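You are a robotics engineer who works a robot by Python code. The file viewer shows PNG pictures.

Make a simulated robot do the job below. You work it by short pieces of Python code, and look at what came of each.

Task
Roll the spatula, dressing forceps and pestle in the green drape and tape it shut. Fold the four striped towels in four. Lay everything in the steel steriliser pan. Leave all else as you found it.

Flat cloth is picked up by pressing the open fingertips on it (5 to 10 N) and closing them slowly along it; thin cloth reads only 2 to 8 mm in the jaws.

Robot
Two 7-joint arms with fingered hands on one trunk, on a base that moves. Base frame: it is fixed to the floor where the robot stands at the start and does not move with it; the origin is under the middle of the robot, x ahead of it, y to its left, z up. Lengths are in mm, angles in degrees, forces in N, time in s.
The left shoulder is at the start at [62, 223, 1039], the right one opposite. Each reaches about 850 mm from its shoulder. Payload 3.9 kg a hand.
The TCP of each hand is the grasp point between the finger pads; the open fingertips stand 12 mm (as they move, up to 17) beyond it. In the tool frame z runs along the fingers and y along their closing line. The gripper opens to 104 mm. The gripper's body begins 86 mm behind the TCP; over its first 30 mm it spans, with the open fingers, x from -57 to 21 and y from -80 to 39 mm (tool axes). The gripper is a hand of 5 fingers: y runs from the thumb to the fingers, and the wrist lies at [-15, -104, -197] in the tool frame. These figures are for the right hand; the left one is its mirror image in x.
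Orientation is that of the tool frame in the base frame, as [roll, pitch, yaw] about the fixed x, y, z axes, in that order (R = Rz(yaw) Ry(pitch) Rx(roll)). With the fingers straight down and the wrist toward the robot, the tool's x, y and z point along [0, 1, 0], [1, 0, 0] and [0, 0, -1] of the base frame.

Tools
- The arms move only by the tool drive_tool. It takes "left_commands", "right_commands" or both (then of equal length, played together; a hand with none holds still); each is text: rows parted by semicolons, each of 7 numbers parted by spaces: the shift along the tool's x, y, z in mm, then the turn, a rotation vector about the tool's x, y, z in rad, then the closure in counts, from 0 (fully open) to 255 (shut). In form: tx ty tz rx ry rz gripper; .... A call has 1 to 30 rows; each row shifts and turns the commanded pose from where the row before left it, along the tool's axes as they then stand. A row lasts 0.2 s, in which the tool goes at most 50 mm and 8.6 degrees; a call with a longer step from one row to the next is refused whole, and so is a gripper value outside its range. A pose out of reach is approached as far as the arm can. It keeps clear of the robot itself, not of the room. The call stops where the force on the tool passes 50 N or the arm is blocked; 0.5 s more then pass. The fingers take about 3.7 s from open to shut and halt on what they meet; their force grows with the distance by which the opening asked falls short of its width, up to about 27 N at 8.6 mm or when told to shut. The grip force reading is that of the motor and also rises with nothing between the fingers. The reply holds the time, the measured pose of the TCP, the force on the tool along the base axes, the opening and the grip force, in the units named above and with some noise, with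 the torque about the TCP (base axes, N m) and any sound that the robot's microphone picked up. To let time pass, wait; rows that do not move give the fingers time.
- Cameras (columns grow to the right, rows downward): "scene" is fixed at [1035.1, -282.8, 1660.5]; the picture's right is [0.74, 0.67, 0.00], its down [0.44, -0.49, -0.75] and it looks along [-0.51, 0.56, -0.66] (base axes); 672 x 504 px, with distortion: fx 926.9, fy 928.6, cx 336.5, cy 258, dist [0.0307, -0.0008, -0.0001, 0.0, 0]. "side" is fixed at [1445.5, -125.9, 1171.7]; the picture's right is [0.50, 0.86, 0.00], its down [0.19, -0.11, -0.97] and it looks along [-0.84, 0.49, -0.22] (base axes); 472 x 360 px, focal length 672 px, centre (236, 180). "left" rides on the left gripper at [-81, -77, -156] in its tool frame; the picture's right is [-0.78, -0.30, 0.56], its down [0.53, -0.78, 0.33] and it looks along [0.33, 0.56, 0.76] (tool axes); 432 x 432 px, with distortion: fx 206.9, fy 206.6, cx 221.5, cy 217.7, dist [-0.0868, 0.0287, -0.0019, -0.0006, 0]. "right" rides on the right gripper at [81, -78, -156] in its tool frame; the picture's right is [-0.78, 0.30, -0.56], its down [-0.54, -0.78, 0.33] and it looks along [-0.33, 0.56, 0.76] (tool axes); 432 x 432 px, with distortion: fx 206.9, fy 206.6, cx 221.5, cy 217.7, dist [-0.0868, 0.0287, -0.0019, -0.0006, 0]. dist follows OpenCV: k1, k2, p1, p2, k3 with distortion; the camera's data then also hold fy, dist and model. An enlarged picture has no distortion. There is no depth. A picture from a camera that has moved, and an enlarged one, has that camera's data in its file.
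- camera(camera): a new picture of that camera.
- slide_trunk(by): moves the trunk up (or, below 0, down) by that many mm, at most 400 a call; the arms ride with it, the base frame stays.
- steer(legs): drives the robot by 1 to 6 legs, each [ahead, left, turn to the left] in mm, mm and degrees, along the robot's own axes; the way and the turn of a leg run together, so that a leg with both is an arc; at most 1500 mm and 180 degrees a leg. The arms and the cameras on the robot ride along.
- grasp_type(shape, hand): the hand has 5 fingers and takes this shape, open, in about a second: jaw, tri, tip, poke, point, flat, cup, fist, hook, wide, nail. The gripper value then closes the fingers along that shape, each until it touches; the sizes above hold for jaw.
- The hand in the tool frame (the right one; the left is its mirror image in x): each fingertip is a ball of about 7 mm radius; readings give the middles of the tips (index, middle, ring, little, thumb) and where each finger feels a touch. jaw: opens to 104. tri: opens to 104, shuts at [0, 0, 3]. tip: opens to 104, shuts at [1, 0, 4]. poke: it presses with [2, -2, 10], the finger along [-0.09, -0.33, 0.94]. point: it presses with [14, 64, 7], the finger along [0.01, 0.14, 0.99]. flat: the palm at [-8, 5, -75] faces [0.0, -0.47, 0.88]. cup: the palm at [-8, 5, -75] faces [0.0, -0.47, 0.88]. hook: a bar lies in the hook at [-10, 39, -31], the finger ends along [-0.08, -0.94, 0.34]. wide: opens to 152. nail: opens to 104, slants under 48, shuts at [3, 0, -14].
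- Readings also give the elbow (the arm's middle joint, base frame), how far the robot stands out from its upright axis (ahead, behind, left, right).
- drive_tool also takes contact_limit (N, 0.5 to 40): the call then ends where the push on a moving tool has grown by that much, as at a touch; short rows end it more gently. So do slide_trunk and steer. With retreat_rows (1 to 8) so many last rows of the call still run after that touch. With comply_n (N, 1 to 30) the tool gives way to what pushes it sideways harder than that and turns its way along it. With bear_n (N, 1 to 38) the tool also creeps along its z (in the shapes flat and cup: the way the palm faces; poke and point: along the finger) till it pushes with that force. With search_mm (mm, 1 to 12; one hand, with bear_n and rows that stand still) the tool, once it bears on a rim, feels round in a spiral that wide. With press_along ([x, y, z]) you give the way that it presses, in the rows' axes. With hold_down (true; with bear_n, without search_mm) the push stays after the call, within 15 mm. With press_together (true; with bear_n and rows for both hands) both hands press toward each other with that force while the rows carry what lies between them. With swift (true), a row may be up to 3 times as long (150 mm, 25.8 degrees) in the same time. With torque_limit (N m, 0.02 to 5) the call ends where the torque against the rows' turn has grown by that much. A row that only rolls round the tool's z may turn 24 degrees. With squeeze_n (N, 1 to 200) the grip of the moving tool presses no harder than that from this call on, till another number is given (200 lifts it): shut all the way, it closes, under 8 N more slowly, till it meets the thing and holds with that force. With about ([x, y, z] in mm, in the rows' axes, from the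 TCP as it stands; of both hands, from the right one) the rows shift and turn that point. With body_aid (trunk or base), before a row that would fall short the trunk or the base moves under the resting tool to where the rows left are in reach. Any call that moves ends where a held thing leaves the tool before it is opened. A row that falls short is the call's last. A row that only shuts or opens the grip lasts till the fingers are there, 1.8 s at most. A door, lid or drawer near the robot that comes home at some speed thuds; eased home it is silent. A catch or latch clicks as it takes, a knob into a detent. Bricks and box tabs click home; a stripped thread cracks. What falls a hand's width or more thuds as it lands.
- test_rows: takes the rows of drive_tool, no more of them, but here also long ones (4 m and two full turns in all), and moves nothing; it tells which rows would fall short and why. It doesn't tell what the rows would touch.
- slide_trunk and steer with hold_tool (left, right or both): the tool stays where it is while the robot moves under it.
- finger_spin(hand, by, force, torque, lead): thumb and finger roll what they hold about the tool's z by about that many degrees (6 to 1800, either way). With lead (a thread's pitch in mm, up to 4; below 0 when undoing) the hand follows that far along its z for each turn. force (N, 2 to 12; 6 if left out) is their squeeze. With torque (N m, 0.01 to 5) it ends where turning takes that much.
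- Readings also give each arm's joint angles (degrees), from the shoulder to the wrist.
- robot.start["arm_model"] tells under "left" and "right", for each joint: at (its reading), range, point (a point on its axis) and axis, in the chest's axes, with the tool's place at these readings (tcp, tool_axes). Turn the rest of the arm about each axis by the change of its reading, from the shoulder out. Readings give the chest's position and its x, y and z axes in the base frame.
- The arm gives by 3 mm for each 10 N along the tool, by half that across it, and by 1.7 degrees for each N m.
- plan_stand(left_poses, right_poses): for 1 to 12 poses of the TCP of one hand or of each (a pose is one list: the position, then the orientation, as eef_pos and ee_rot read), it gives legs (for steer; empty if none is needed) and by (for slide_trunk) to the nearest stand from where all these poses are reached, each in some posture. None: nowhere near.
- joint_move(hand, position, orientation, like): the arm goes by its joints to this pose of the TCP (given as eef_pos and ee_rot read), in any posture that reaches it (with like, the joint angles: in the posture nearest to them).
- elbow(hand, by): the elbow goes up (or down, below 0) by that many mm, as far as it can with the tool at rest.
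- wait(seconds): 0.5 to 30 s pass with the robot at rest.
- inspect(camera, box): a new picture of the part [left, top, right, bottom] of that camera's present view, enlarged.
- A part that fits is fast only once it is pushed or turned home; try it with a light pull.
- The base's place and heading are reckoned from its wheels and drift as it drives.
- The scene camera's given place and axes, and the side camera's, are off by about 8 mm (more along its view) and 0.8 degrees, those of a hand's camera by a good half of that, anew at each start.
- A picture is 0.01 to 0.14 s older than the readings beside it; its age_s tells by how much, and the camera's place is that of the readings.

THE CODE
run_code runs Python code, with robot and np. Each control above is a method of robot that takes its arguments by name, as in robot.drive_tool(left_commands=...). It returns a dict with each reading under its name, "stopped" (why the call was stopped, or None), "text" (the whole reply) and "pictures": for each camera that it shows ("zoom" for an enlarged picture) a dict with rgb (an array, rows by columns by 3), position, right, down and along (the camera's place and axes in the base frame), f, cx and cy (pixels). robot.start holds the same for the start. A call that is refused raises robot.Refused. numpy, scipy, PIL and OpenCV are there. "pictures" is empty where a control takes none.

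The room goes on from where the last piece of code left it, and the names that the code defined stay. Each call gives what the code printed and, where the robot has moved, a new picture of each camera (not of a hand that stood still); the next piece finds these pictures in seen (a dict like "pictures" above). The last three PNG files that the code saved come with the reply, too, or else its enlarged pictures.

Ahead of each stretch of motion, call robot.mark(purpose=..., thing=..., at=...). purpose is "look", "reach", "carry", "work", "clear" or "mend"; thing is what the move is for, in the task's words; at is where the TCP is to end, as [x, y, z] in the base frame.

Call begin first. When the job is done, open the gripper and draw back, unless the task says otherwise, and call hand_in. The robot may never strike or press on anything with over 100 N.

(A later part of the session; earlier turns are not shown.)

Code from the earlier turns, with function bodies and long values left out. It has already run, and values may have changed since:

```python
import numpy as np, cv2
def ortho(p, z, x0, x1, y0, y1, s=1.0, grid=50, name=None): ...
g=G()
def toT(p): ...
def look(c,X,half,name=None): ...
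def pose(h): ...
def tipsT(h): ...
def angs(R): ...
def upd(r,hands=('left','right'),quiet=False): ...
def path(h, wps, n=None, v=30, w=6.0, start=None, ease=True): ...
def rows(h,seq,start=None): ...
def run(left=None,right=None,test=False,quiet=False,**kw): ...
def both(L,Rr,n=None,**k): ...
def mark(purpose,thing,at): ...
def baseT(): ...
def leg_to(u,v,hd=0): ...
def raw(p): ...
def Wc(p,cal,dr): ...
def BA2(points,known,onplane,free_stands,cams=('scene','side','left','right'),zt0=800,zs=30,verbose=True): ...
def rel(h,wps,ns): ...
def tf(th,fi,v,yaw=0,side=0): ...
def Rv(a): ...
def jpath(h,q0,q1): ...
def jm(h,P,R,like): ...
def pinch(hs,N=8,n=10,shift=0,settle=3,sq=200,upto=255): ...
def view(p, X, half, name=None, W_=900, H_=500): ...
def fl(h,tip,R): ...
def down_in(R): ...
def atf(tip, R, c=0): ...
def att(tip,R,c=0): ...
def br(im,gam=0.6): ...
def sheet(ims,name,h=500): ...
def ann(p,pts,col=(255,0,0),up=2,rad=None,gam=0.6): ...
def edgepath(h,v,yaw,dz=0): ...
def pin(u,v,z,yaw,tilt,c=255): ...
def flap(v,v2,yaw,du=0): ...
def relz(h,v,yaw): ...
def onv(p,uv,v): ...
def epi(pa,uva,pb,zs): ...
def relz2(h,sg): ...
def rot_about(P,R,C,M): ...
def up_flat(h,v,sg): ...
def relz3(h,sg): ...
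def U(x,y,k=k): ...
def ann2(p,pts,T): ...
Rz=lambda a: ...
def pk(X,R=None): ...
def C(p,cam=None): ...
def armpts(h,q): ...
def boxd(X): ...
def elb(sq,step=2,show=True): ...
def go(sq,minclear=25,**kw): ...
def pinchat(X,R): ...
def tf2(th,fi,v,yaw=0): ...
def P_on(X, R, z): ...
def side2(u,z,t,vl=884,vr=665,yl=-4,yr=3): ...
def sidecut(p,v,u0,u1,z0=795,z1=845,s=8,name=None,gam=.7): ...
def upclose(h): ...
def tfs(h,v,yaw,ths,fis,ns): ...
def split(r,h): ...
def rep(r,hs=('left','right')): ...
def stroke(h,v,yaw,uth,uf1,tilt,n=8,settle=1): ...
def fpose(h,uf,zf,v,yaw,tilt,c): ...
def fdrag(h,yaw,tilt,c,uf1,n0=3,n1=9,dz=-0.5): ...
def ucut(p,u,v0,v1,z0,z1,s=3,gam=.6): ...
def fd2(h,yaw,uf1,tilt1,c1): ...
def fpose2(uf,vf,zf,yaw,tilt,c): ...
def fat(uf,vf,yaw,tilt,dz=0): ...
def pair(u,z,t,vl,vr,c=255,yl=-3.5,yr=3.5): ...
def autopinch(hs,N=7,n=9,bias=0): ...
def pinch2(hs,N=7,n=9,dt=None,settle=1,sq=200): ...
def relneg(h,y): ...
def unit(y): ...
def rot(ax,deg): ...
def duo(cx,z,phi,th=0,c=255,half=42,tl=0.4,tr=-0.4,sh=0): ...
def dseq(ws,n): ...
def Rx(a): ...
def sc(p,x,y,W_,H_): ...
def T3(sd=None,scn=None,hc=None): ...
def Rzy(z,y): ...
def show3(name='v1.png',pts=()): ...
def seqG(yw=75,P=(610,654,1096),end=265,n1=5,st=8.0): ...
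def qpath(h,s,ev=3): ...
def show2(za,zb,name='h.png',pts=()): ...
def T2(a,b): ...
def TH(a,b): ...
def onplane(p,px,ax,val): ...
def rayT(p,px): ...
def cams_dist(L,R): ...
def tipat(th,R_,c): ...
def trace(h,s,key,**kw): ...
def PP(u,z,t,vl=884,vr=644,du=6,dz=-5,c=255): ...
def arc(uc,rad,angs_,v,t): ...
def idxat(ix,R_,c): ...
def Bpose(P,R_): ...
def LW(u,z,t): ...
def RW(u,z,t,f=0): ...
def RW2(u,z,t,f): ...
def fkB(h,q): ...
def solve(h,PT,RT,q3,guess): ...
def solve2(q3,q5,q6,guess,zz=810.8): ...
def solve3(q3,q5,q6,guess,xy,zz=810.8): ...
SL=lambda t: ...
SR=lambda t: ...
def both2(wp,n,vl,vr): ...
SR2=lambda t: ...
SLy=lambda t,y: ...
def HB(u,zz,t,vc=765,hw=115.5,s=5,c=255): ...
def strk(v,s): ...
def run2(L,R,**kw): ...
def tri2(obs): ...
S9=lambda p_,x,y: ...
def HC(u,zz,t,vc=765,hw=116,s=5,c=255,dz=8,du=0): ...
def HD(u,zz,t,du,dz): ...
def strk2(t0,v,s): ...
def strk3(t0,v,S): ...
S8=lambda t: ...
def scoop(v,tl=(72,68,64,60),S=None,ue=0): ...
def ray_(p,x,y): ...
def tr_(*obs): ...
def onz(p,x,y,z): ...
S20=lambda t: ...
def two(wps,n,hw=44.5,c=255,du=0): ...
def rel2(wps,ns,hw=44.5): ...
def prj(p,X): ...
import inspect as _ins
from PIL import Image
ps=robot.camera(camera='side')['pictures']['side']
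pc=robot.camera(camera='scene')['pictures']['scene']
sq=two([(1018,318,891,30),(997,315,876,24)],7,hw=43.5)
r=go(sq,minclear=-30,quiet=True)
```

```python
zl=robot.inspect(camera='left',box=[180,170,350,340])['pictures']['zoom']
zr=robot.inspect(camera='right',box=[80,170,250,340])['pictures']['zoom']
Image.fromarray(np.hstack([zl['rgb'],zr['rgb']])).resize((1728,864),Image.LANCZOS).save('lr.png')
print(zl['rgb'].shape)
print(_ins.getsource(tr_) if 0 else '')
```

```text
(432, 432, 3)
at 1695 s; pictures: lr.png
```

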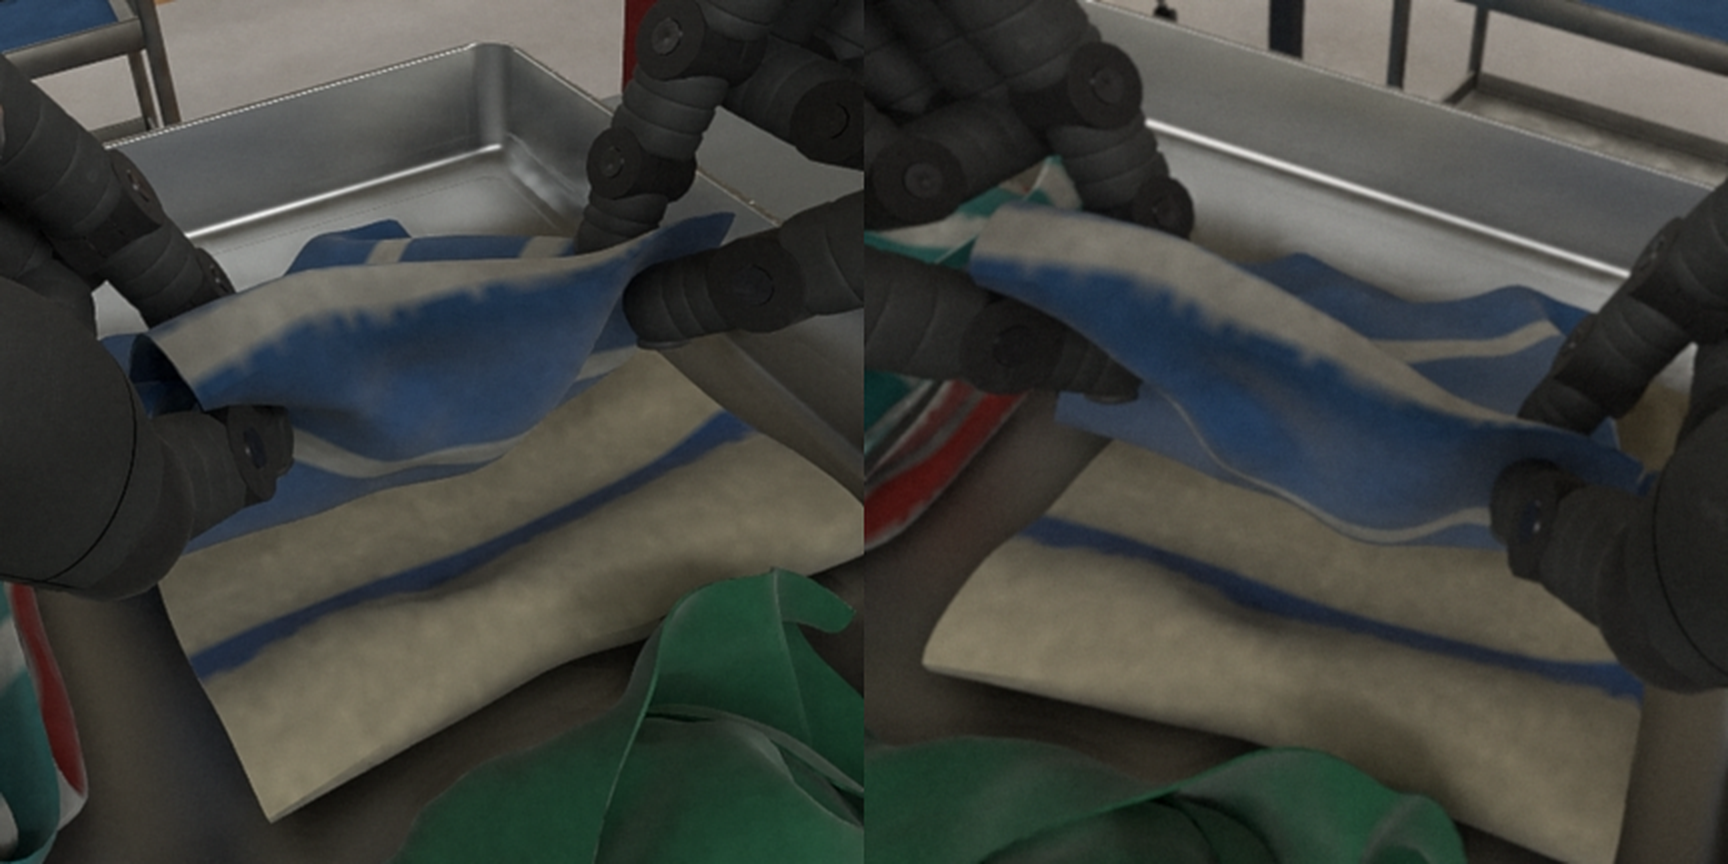

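```python
sq=two([(988,313.5,868,21.5),(978,312,861,19)],4,hw=43.5)
r=go(sq,minclear=-30,quiet=True)
if r:
    rep(r); print(toT(r['left_elbow']),toT(r['right_elbow']))
    zl=robot.inspect(camera='left',box=[170,160,350,340])['pictures']['zoom']
    zr=robot.inspect(camera='right',box=[80,160,260,340])['pictures']['zoom']
    Image.fromarray(np.hstack([zl['rgb'],zr['rgb']])).resize((1728,864),Image.LANCZOS).save('lr.png')
```

```text
left arm clearance 105 at row 3 [593. 665. 971.] | end elbow [593. 665. 971.] q [ 56.  21. -59.  74.  28. -33.  61.] ikerr 0.0
right arm clearance 42 at row 3 [575. -16. 966.] | end elbow [575. -16. 966.] q [ 53.  27. -53.  77.  38. -32.  50.] ikerr 0.0
left [[985.6, 351.7, 860.8], [960.3, 393.8, 903.5], [960.3, 410.9, 898.7], [971.8, 354.5, 856.9]] Nt,Nf [ 80.  -79.2] [0.11, 0.13, 0.02] [0.5, -0.3, 0.8] c 255
right [[985.6, 271.7, 860.2], [960.3, 232.0, 902.7], [961.3, 213.7, 899.2], [971.2, 271.0, 855.3]] Nt,Nf [ 107.3 -105.9] [-0.22, 0.17, -0.06] [0.6, 1.1, 1.4] c 255
[598.8 673.9 984. ] [ 609.8  -41.9 1068. ]
at 1696 s; pictures: scene, right, left, side, lr.png
```

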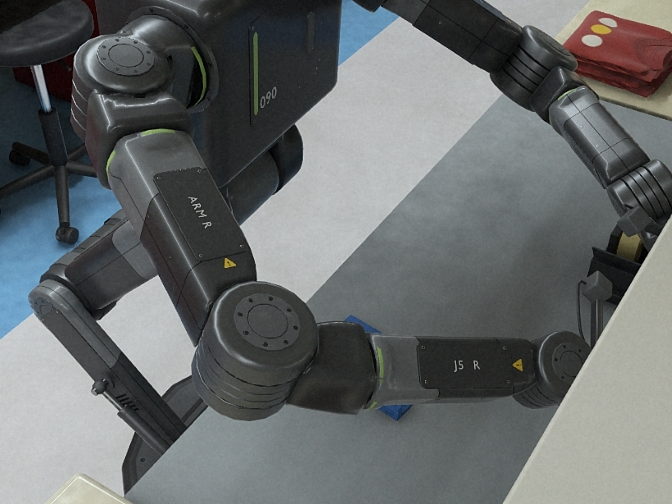

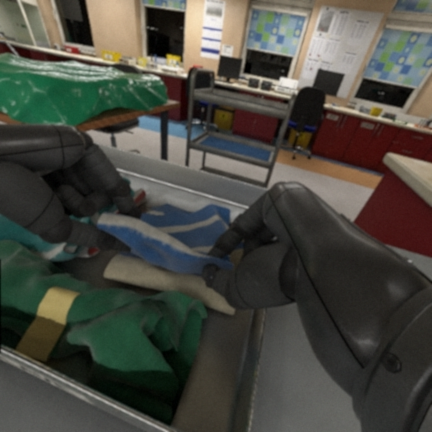

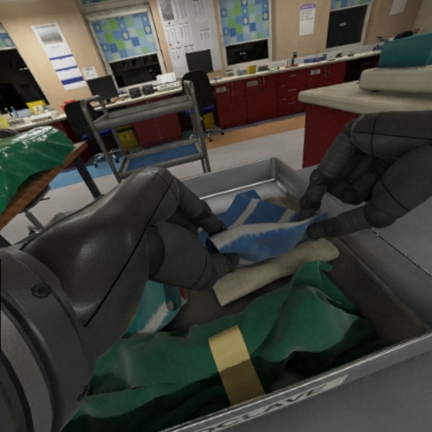

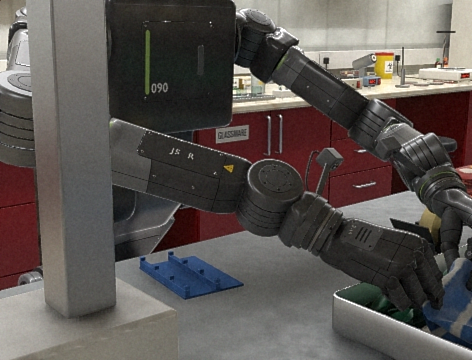

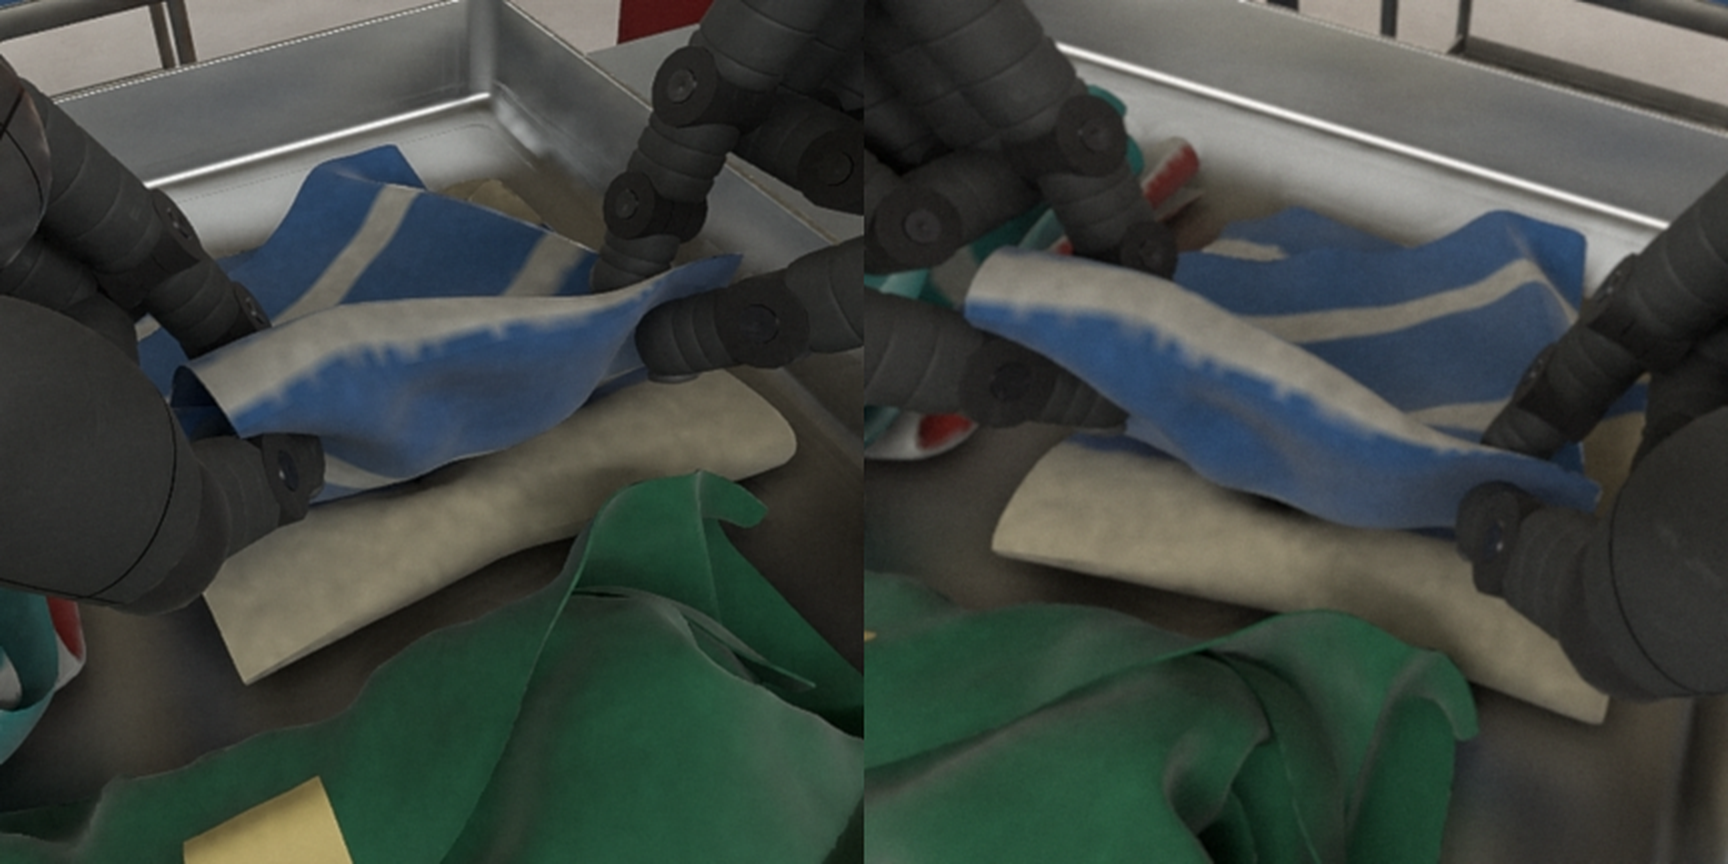

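```python
def P2(a,b): return tr_((zl,a[0]/2,a[1]/2),(zr,(b[0]-864)/2,b[1]/2))
print('stripe end',P2((418,195),(1535,268)))
print('far corner',P2((330,163),(1505,213)))
print('far corner2',P2((395,146),(1585,232)))
print('beige nl corner',P2((245,683),(993,550)))
print('spine right',P2((742,256),(1598,487)))
print('spine left',P2((190,368),(992,255)))
```

```text
stripe end (array([986., 445., 852.]), np.float64(3.2))
far corner (array([1009.,  465.,  852.]), np.float64(5.0))
far corner2 (array([1021.,  444.,  847.]), np.float64(4.5))
beige nl corner (array([868., 509., 827.]), np.float64(4.7))
spine right (array([907., 400., 877.]), np.float64(5.3))
spine left (array([880., 505., 898.]), np.float64(5.6))
at 1696 s; pictures: none, as the robot has not moved
```

```python
for a in ([986,445,852],[1009,465,852],[1021,444,847],[868,509,827],[907,400,877],[880,505,898]): print(np.round(toT(np.array(a,float))))
```

```text
[1050.  288.  852.]
[1076.  304.  852.]
[1085.  281.  847.]
[944. 369. 827.]
[965. 256. 877.]
[955. 364. 898.]
at 1696 s; pictures: none, as the robot has not moved
```

```python
al=look('left',(1040,310,835),80); ar=look('right',(1040,310,835),80)
print(type(al), al.keys() if hasattr(al,'keys') else None)
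Image.fromarray(np.hstack([al['rgb'],ar['rgb']])).resize((1728,864),Image.LANCZOS).save('lr.png')
```

```text
<class 'dict'> dict_keys(['position', 'right', 'down', 'along', 'f', 'cx', 'cy', 'age_s', 'rgb', 'cam', 'corr', 'T', 'raw'])
at 1700 s; pictures: lr.png
```

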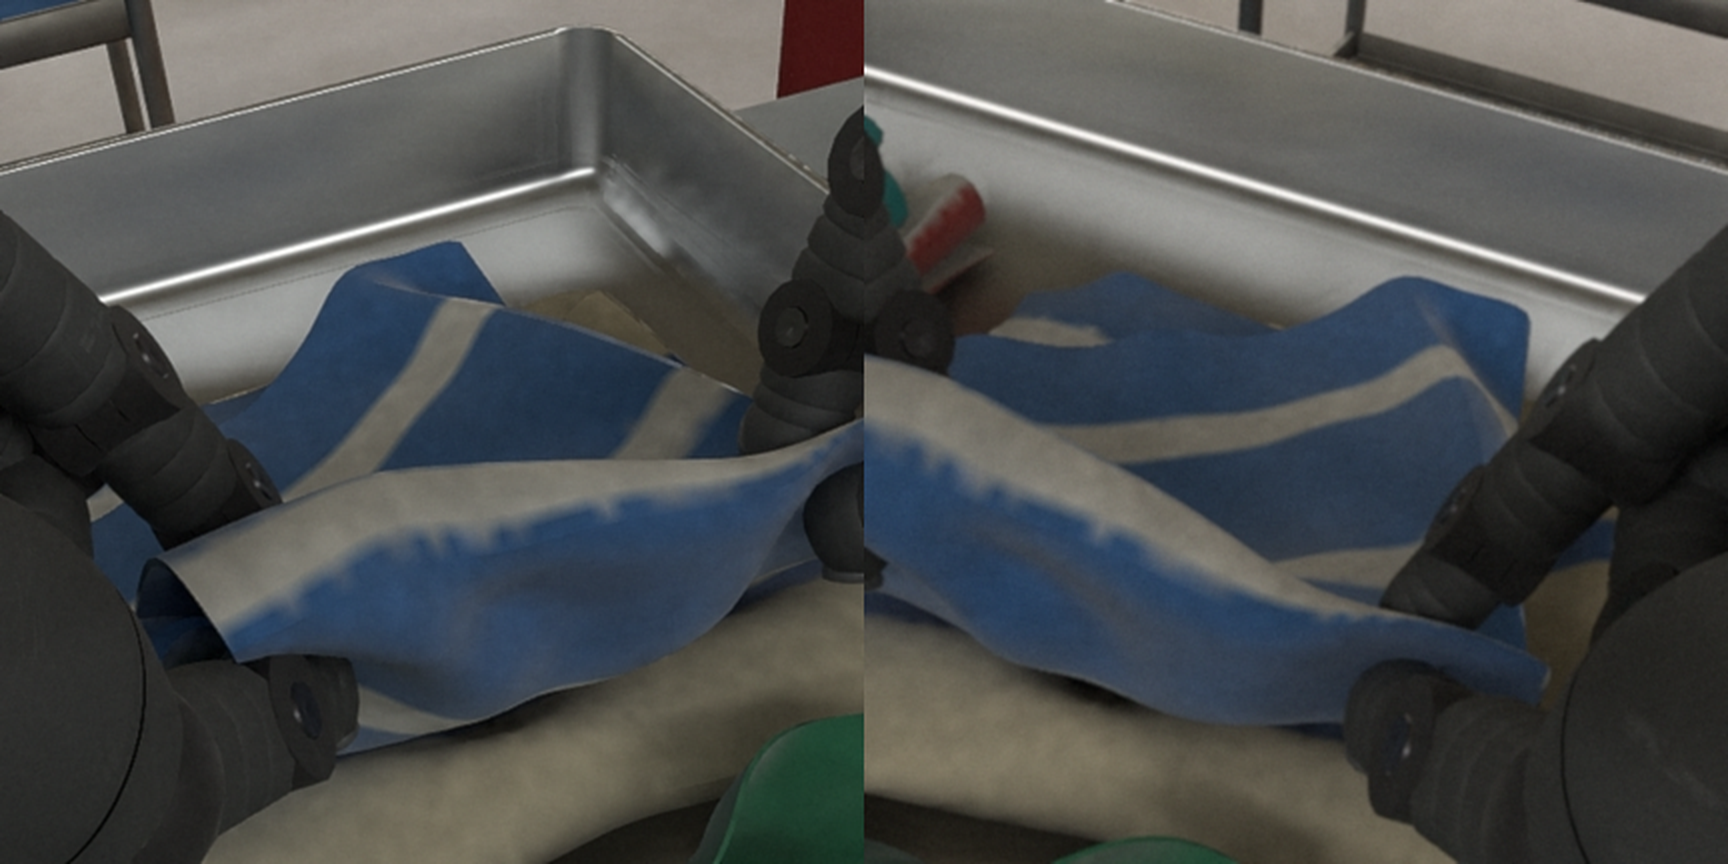

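```python
def P2(a,b): return tr_((al,a[0]/2,a[1]/2),(ar,(b[0]-864)/2,b[1]/2))
print('stripe end',P2((470,303),(1450,355)))
print('far corner',P2((355,268),(1415,278)))
print('far corner2',P2((458,243),(1528,312)))
for z in (815,825,835): print(z,'far-left',onz(ar,(1125-864)/2,275/2,z),'beige corner',onz(al,600/2,293/2,z))
```

```text
stripe end (array([1068.,  289.,  841.]), np.float64(0.4))
far corner (array([1096.,  305.,  838.]), np.float64(0.8))
far corner2 (array([1100.,  279.,  835.]), np.float64(0.7))
815 far-left [1098.  375.  815.] beige corner [1095.  247.  815.]
825 far-left [1085.  369.  825.] beige corner [1081.  253.  825.]
835 far-left [1071.  362.  835.] beige corner [1067.  260.  835.]
at 1700 s; pictures: none, as the robot has not moved
```

```python
u,v,z,t=978,312,861,19
mark('clear','blue striped towel',(u-32,v,945))
sq=rel2([(u-2,v,z+1,t,195),[(u-17,v,z+9,t,170),(u-29,v,z+30,t,160),(u-31,v,945,17,150,10)]],[3,9],hw=43.5)
r=go(sq,minclear=-30,quiet=True)
if r:
    rep(r); print(toT(r['left_elbow']),toT(r['right_elbow']))
    al=look('left',(1030,315,825),110); ar=look('right',(1030,315,825),110)
    Image.fromarray(np.hstack([al['rgb'],ar['rgb']])).resize((1728,864),Image.LANCZOS).save('lr.png')
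```

```text
left arm clearance 99 at row 6 [584. 677. 965.] | end elbow [ 598.  698. 1001.] q [ 61.  27. -57.  90.  34. -47.  64.] ikerr 0.0
right arm clearance 30 at row 6 [563. -27. 961.] | end elbow [ 576.  -51. 1000.] q [ 58.  34. -52.  91.  42. -45.  56.] ikerr 0.0
left [[975.2, 363.2, 950.4], [932.7, 397.9, 977.8], [930.1, 417.2, 974.3], [919.2, 365.1, 933.8]] Nt,Nf [ 2.6 -1.8] [0.08, 0.1, -0.01] [0.3, -0.1, 0.8] c 150
right [[974.1, 260.1, 950.5], [933.5, 224.9, 977.1], [929.8, 206.8, 975.3], [920.4, 259.6, 934.6]] Nt,Nf [ 5.1 -4. ] [-0.2, 0.13, -0.1] [0.4, 1.3, 1.1] c 150
[ 600.4  709.1 1016. ] [ 597.8  -78.4 1132. ]
at 1703 s; pictures: scene, right, left, side, lr.png
```

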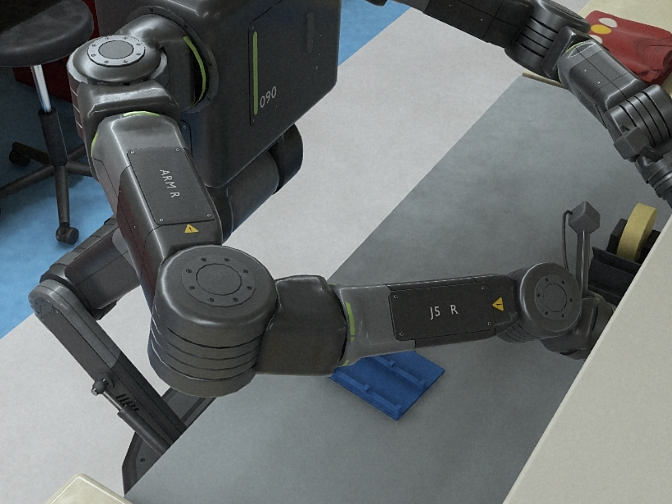

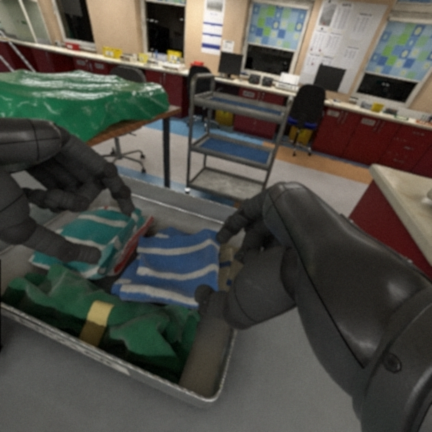

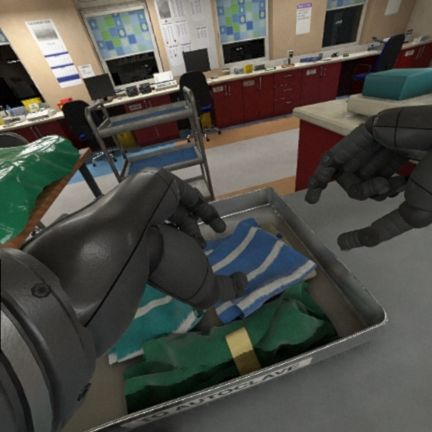

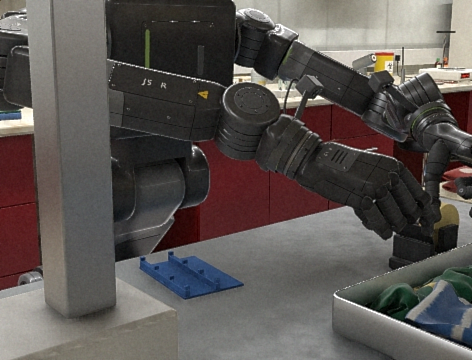

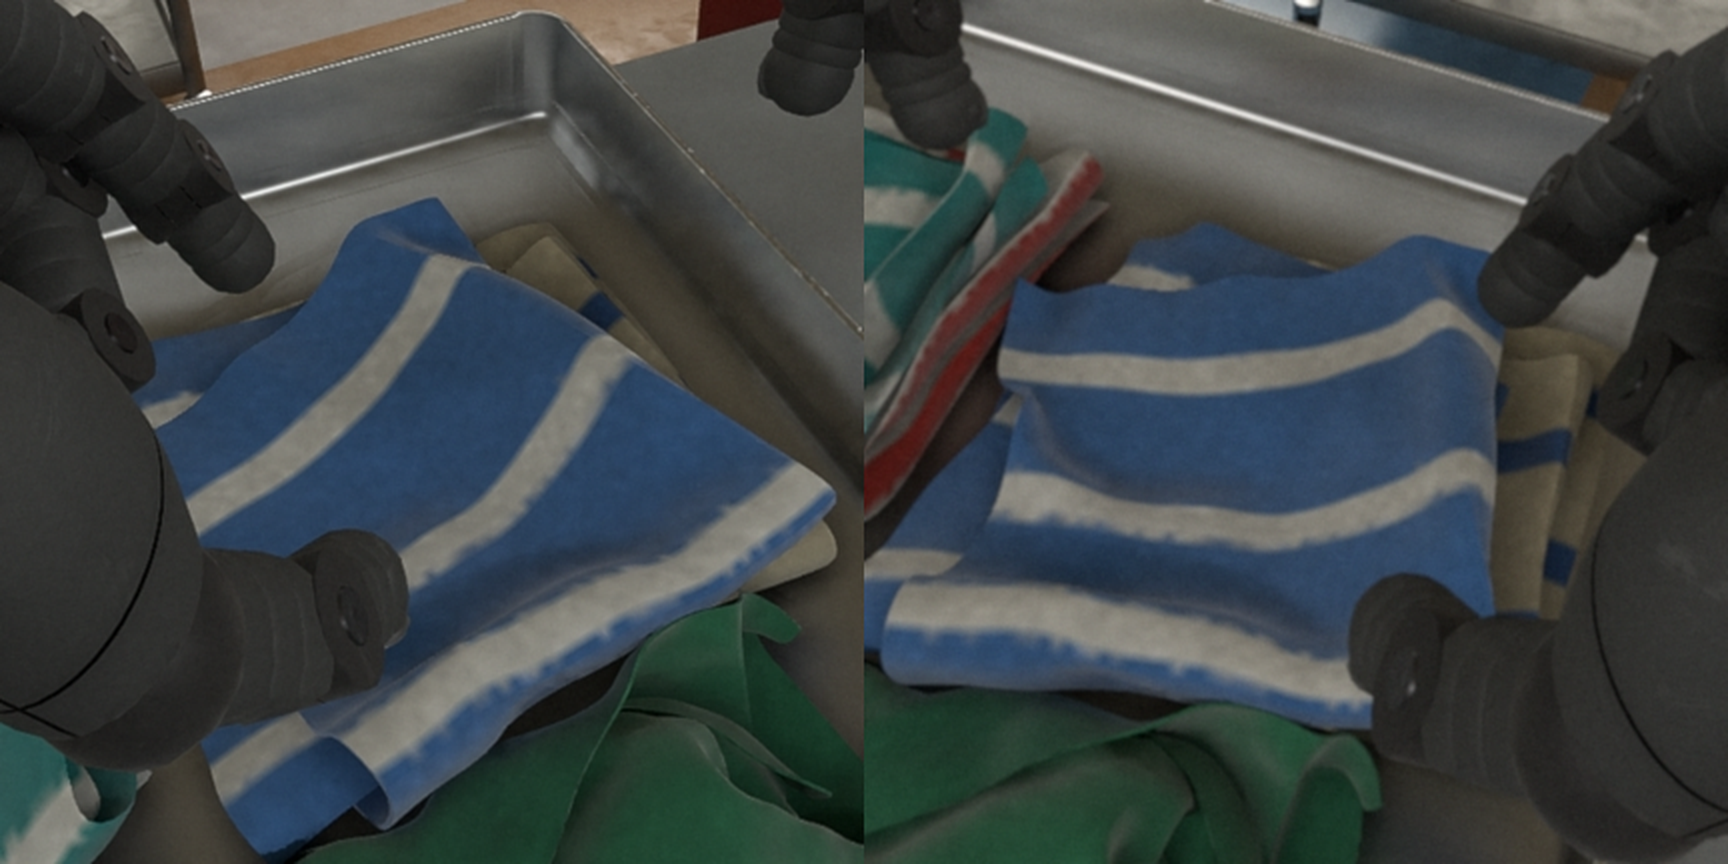

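```python
for nm,a,b in (('stripe1 ridge',(445,258),(1440,305)),('stripe2 ridge',(610,345),(1465,455)),('far ridge',(358,225),(1420,238)),('spine left',(387,826),(890,680))):
    print(nm,P2(a,b))
bl=look('left',(1020,400,825),200); br=look('right',(1020,400,825),200)
o1=ortho(br,825,860,1180,210,600,s=2.4,grid=50,name='o1.png')
o2=ortho(bl,825,860,1180,210,600,s=2.4,grid=50,name='o2.png')
z=look('right',(1010,385,820),90); Image.fromarray(z['rgb']).resize((1000,1000),Image.LANCZOS).save('zz.png')
```

```text
stripe1 ridge (array([1068.,  292.,  842.]), np.float64(0.4))
stripe2 ridge (array([1016.,  269.,  848.]), np.float64(0.2))
far ridge (array([1099.,  307.,  836.]), np.float64(0.7))
spine left (array([930., 363., 836.]), np.float64(0.3))
at 1703 s; pictures: o1.png, o2.png, zz.png
```

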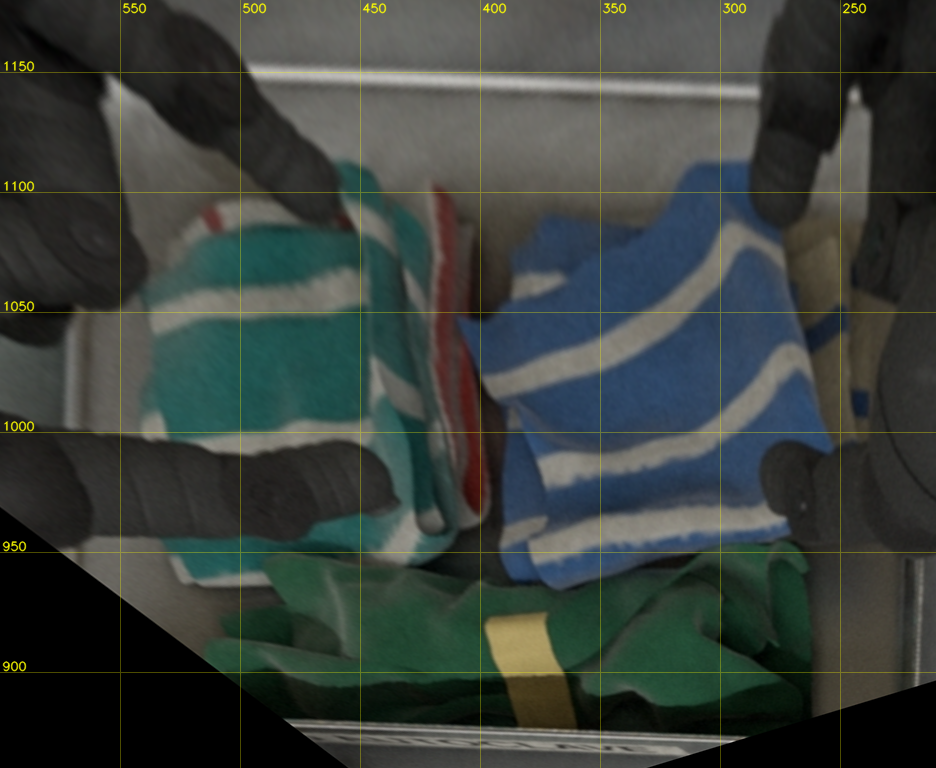

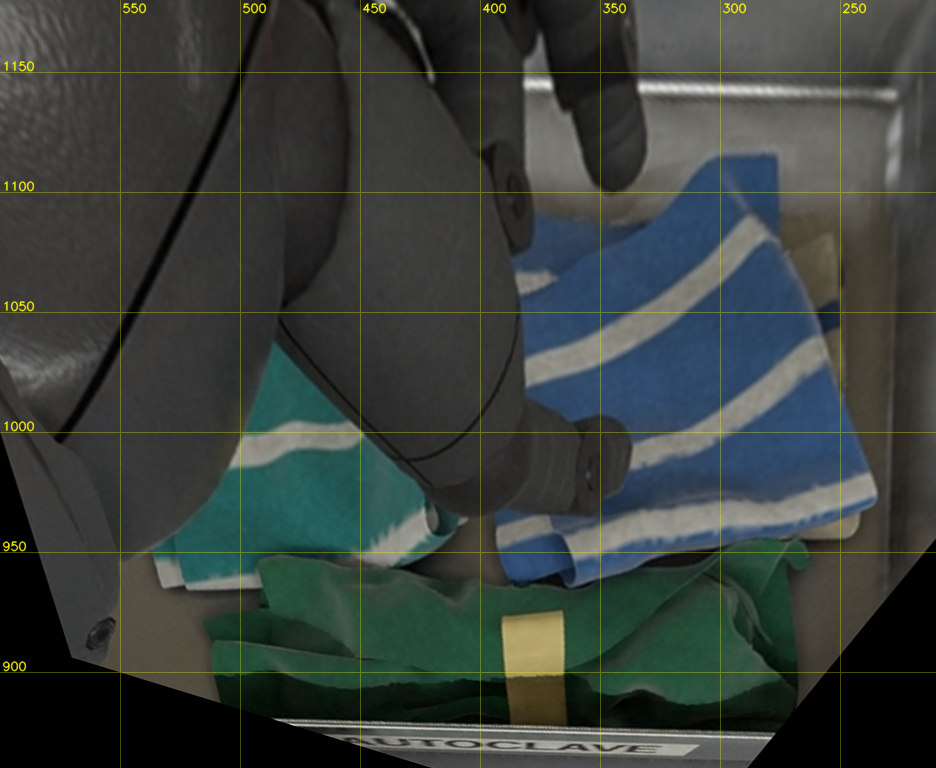

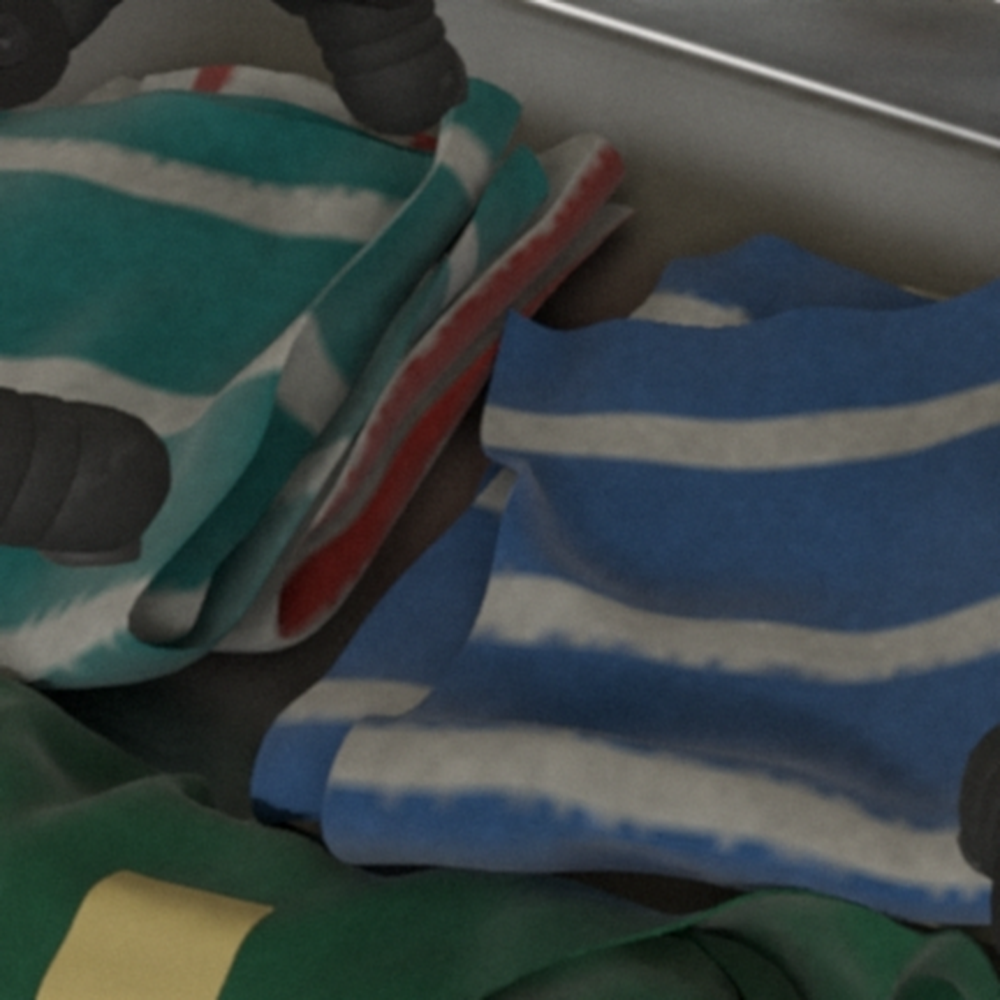

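```python
z1=look('right',(1040,385,825),55); z2=look('right',(1070,290,830),55)
z3=look('left',(1070,300,830),55); z4=look('left',(965,375,825),45)
Image.fromarray(np.hstack([z1['rgb'],z2['rgb']])).resize((1728,864),Image.LANCZOS).save('a.png')
Image.fromarray(np.hstack([z3['rgb'],z4['rgb']])).resize((1728,864),Image.LANCZOS).save('b.png')
zs=robot.inspect(camera='side',box=[372,260,472,350])['pictures']['zoom']
Image.fromarray(zs['rgb']).resize((1180,900),Image.LANCZOS).save('c.png')
```

```text
at 1703 s; pictures: a.png, b.png, c.png
```

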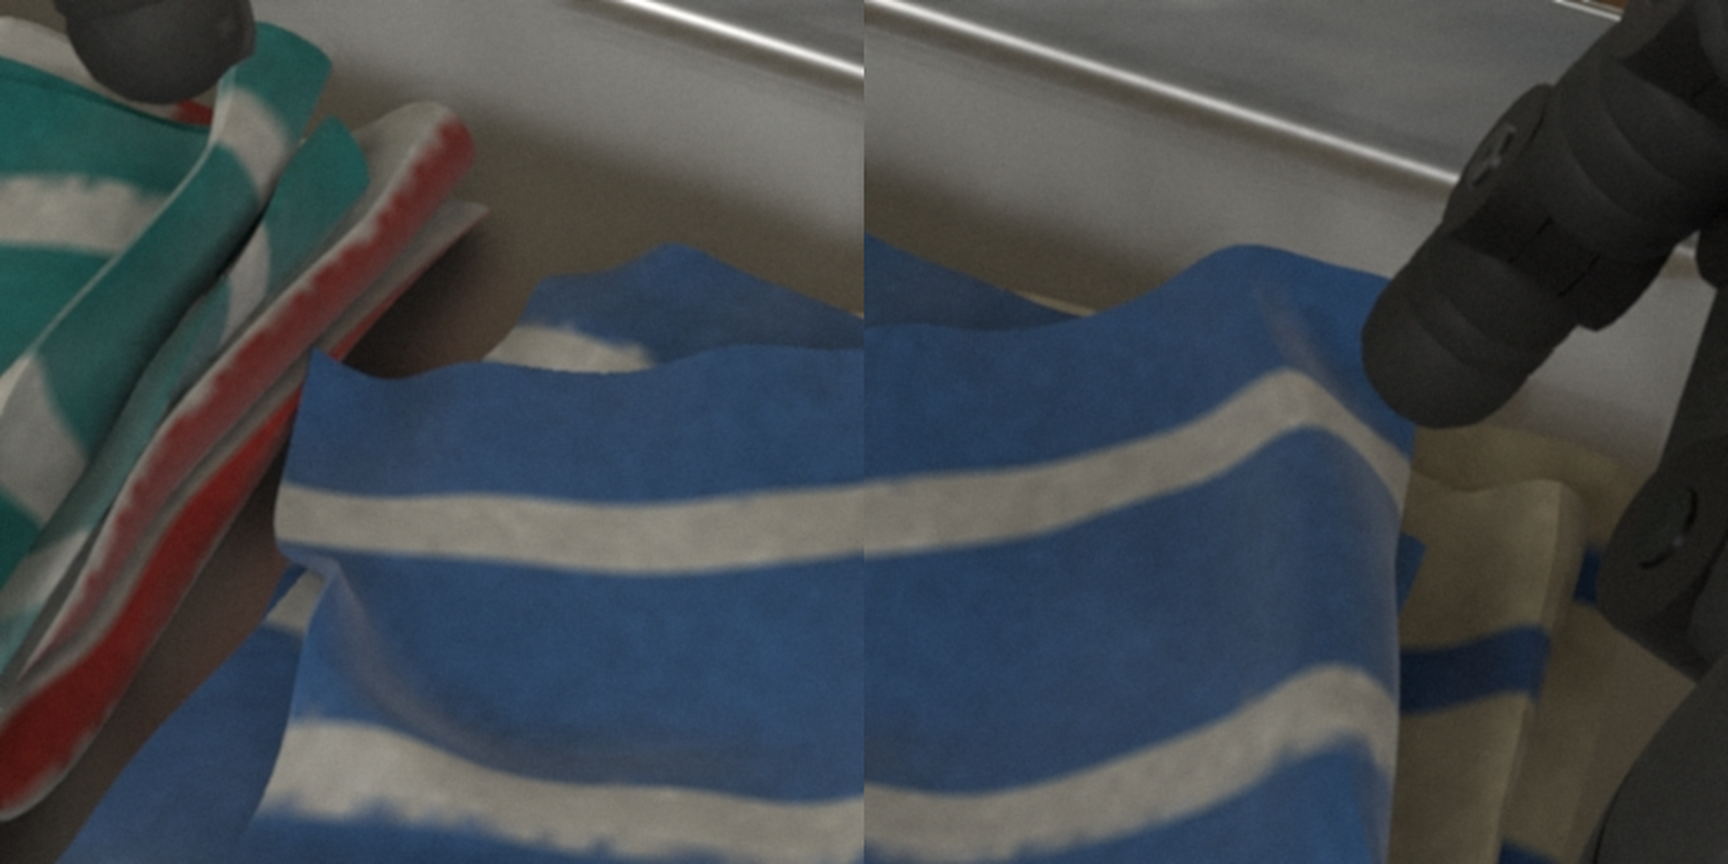

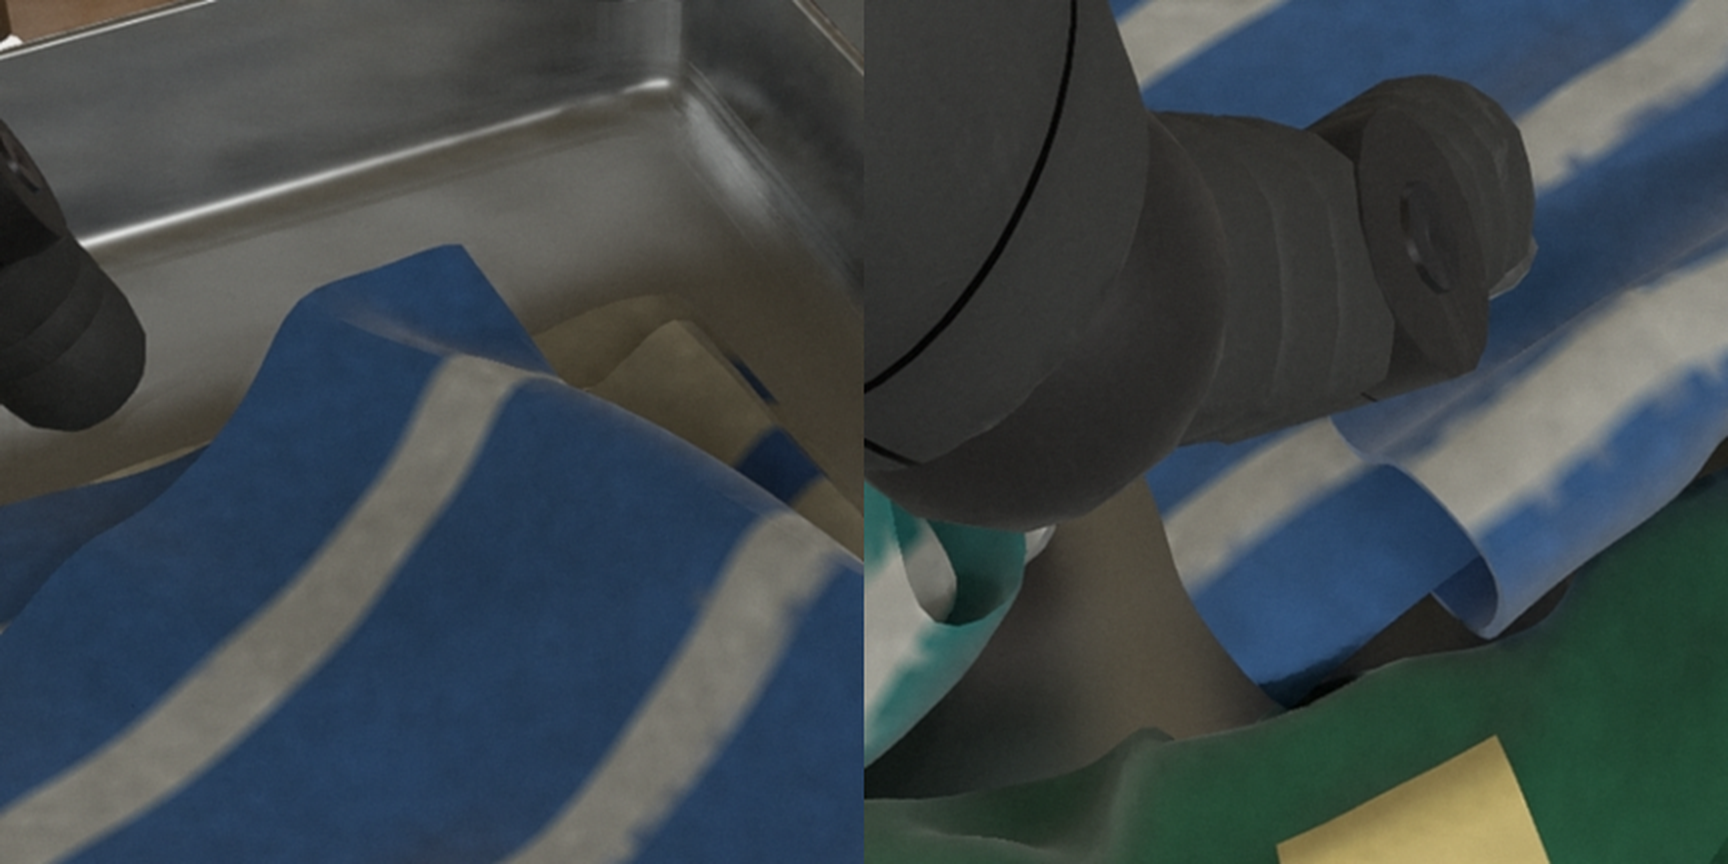

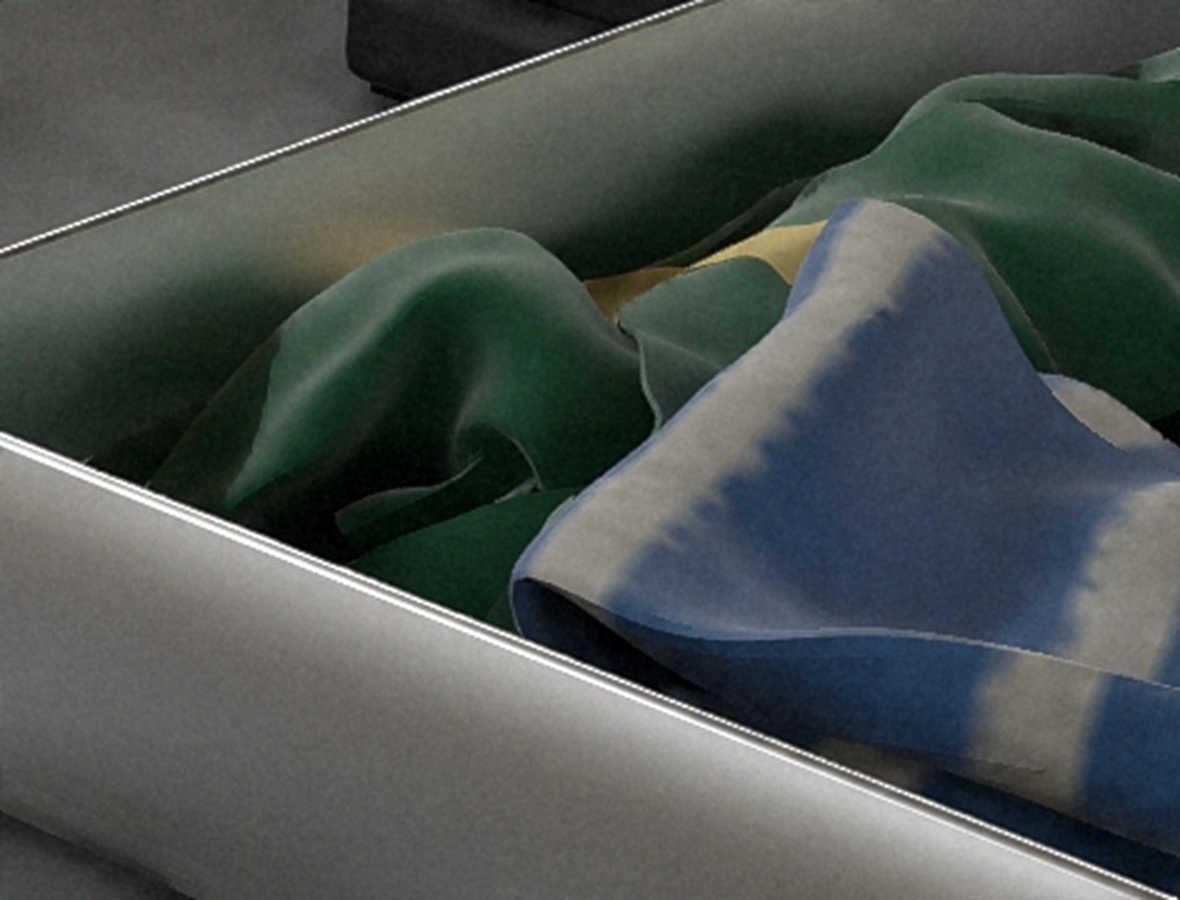

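```python
Lq=rel('left',[[((915,440,985),SL(18),100),((850,530,1010),SL(20),0)],((850,530,1010),SL(20),0)],[10,4])
Rq=rel('right',[[((975,285,925),SR(18),200),((1012,345,885),SR(19),245),((1026,369.5,850),SR(19),255)]],[14])
print(len(Lq),len(Rq),cams_dist(Lq,Rq))
print([round(float(np.linalg.norm(a[0]-b[0]))) for a,b in zip(Lq,Rq)])
mark('reach','blue striped towel',(1026,369.5,850))
r=go({'left':Lq,'right':Rq},minclear=-30,quiet=True)
if r:
    rep(r); print(toT(r['left_elbow']),toT(r['right_elbow']))
    al=look('left',(1030,350,825),110); ar=look('right',(1030,380,825),90)
    Image.fromarray(np.hstack([al['rgb'],ar['rgb']])).resize((1728,864),Image.LANCZOS).save('lr.png')
```

```text
14 14 148.0
[118, 139, 168, 191, 213, 233, 251, 265, 272, 276, 277, 281, 285, 287]
left arm clearance 136 at row 0 [ 593.  708. 1002.] | end elbow [ 478.  844. 1052.] q [ 52.  61. -45. 116.  53. -44.  59.] ikerr 0.0
right arm clearance 47 at row 2 [580. -43. 999.] | end elbow [ 629.   80. 1003.] q [ 64.  10. -68.  53.  35. -24.  60.] ikerr 0.0
left [[905.0, 530.0, 1027.6], [834.4, 562.7, 1041.6], [831.8, 582.1, 1038.0], [794.8, 530.1, 989.0]] Nt,Nf [ 1.3 -0.8] [0.07, 0.1, -0.03] [0.7, -0.1, 0.5] c 0
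right [[1032.3, 373.8, 849.2], [1009.3, 334.0, 886.3], [1007.8, 316.2, 884.6], [1021.0, 371.7, 846.2]] Nt,Nf [-788.   789.2] [-0.21, 0.14, -0.07] [0.6, 1.2, 1.2] c 255
[ 478.7  853.1 1076. ] [ 648.    70.5 1060. ]
at 1708 s; pictures: scene, right, left, side, lr.png
```

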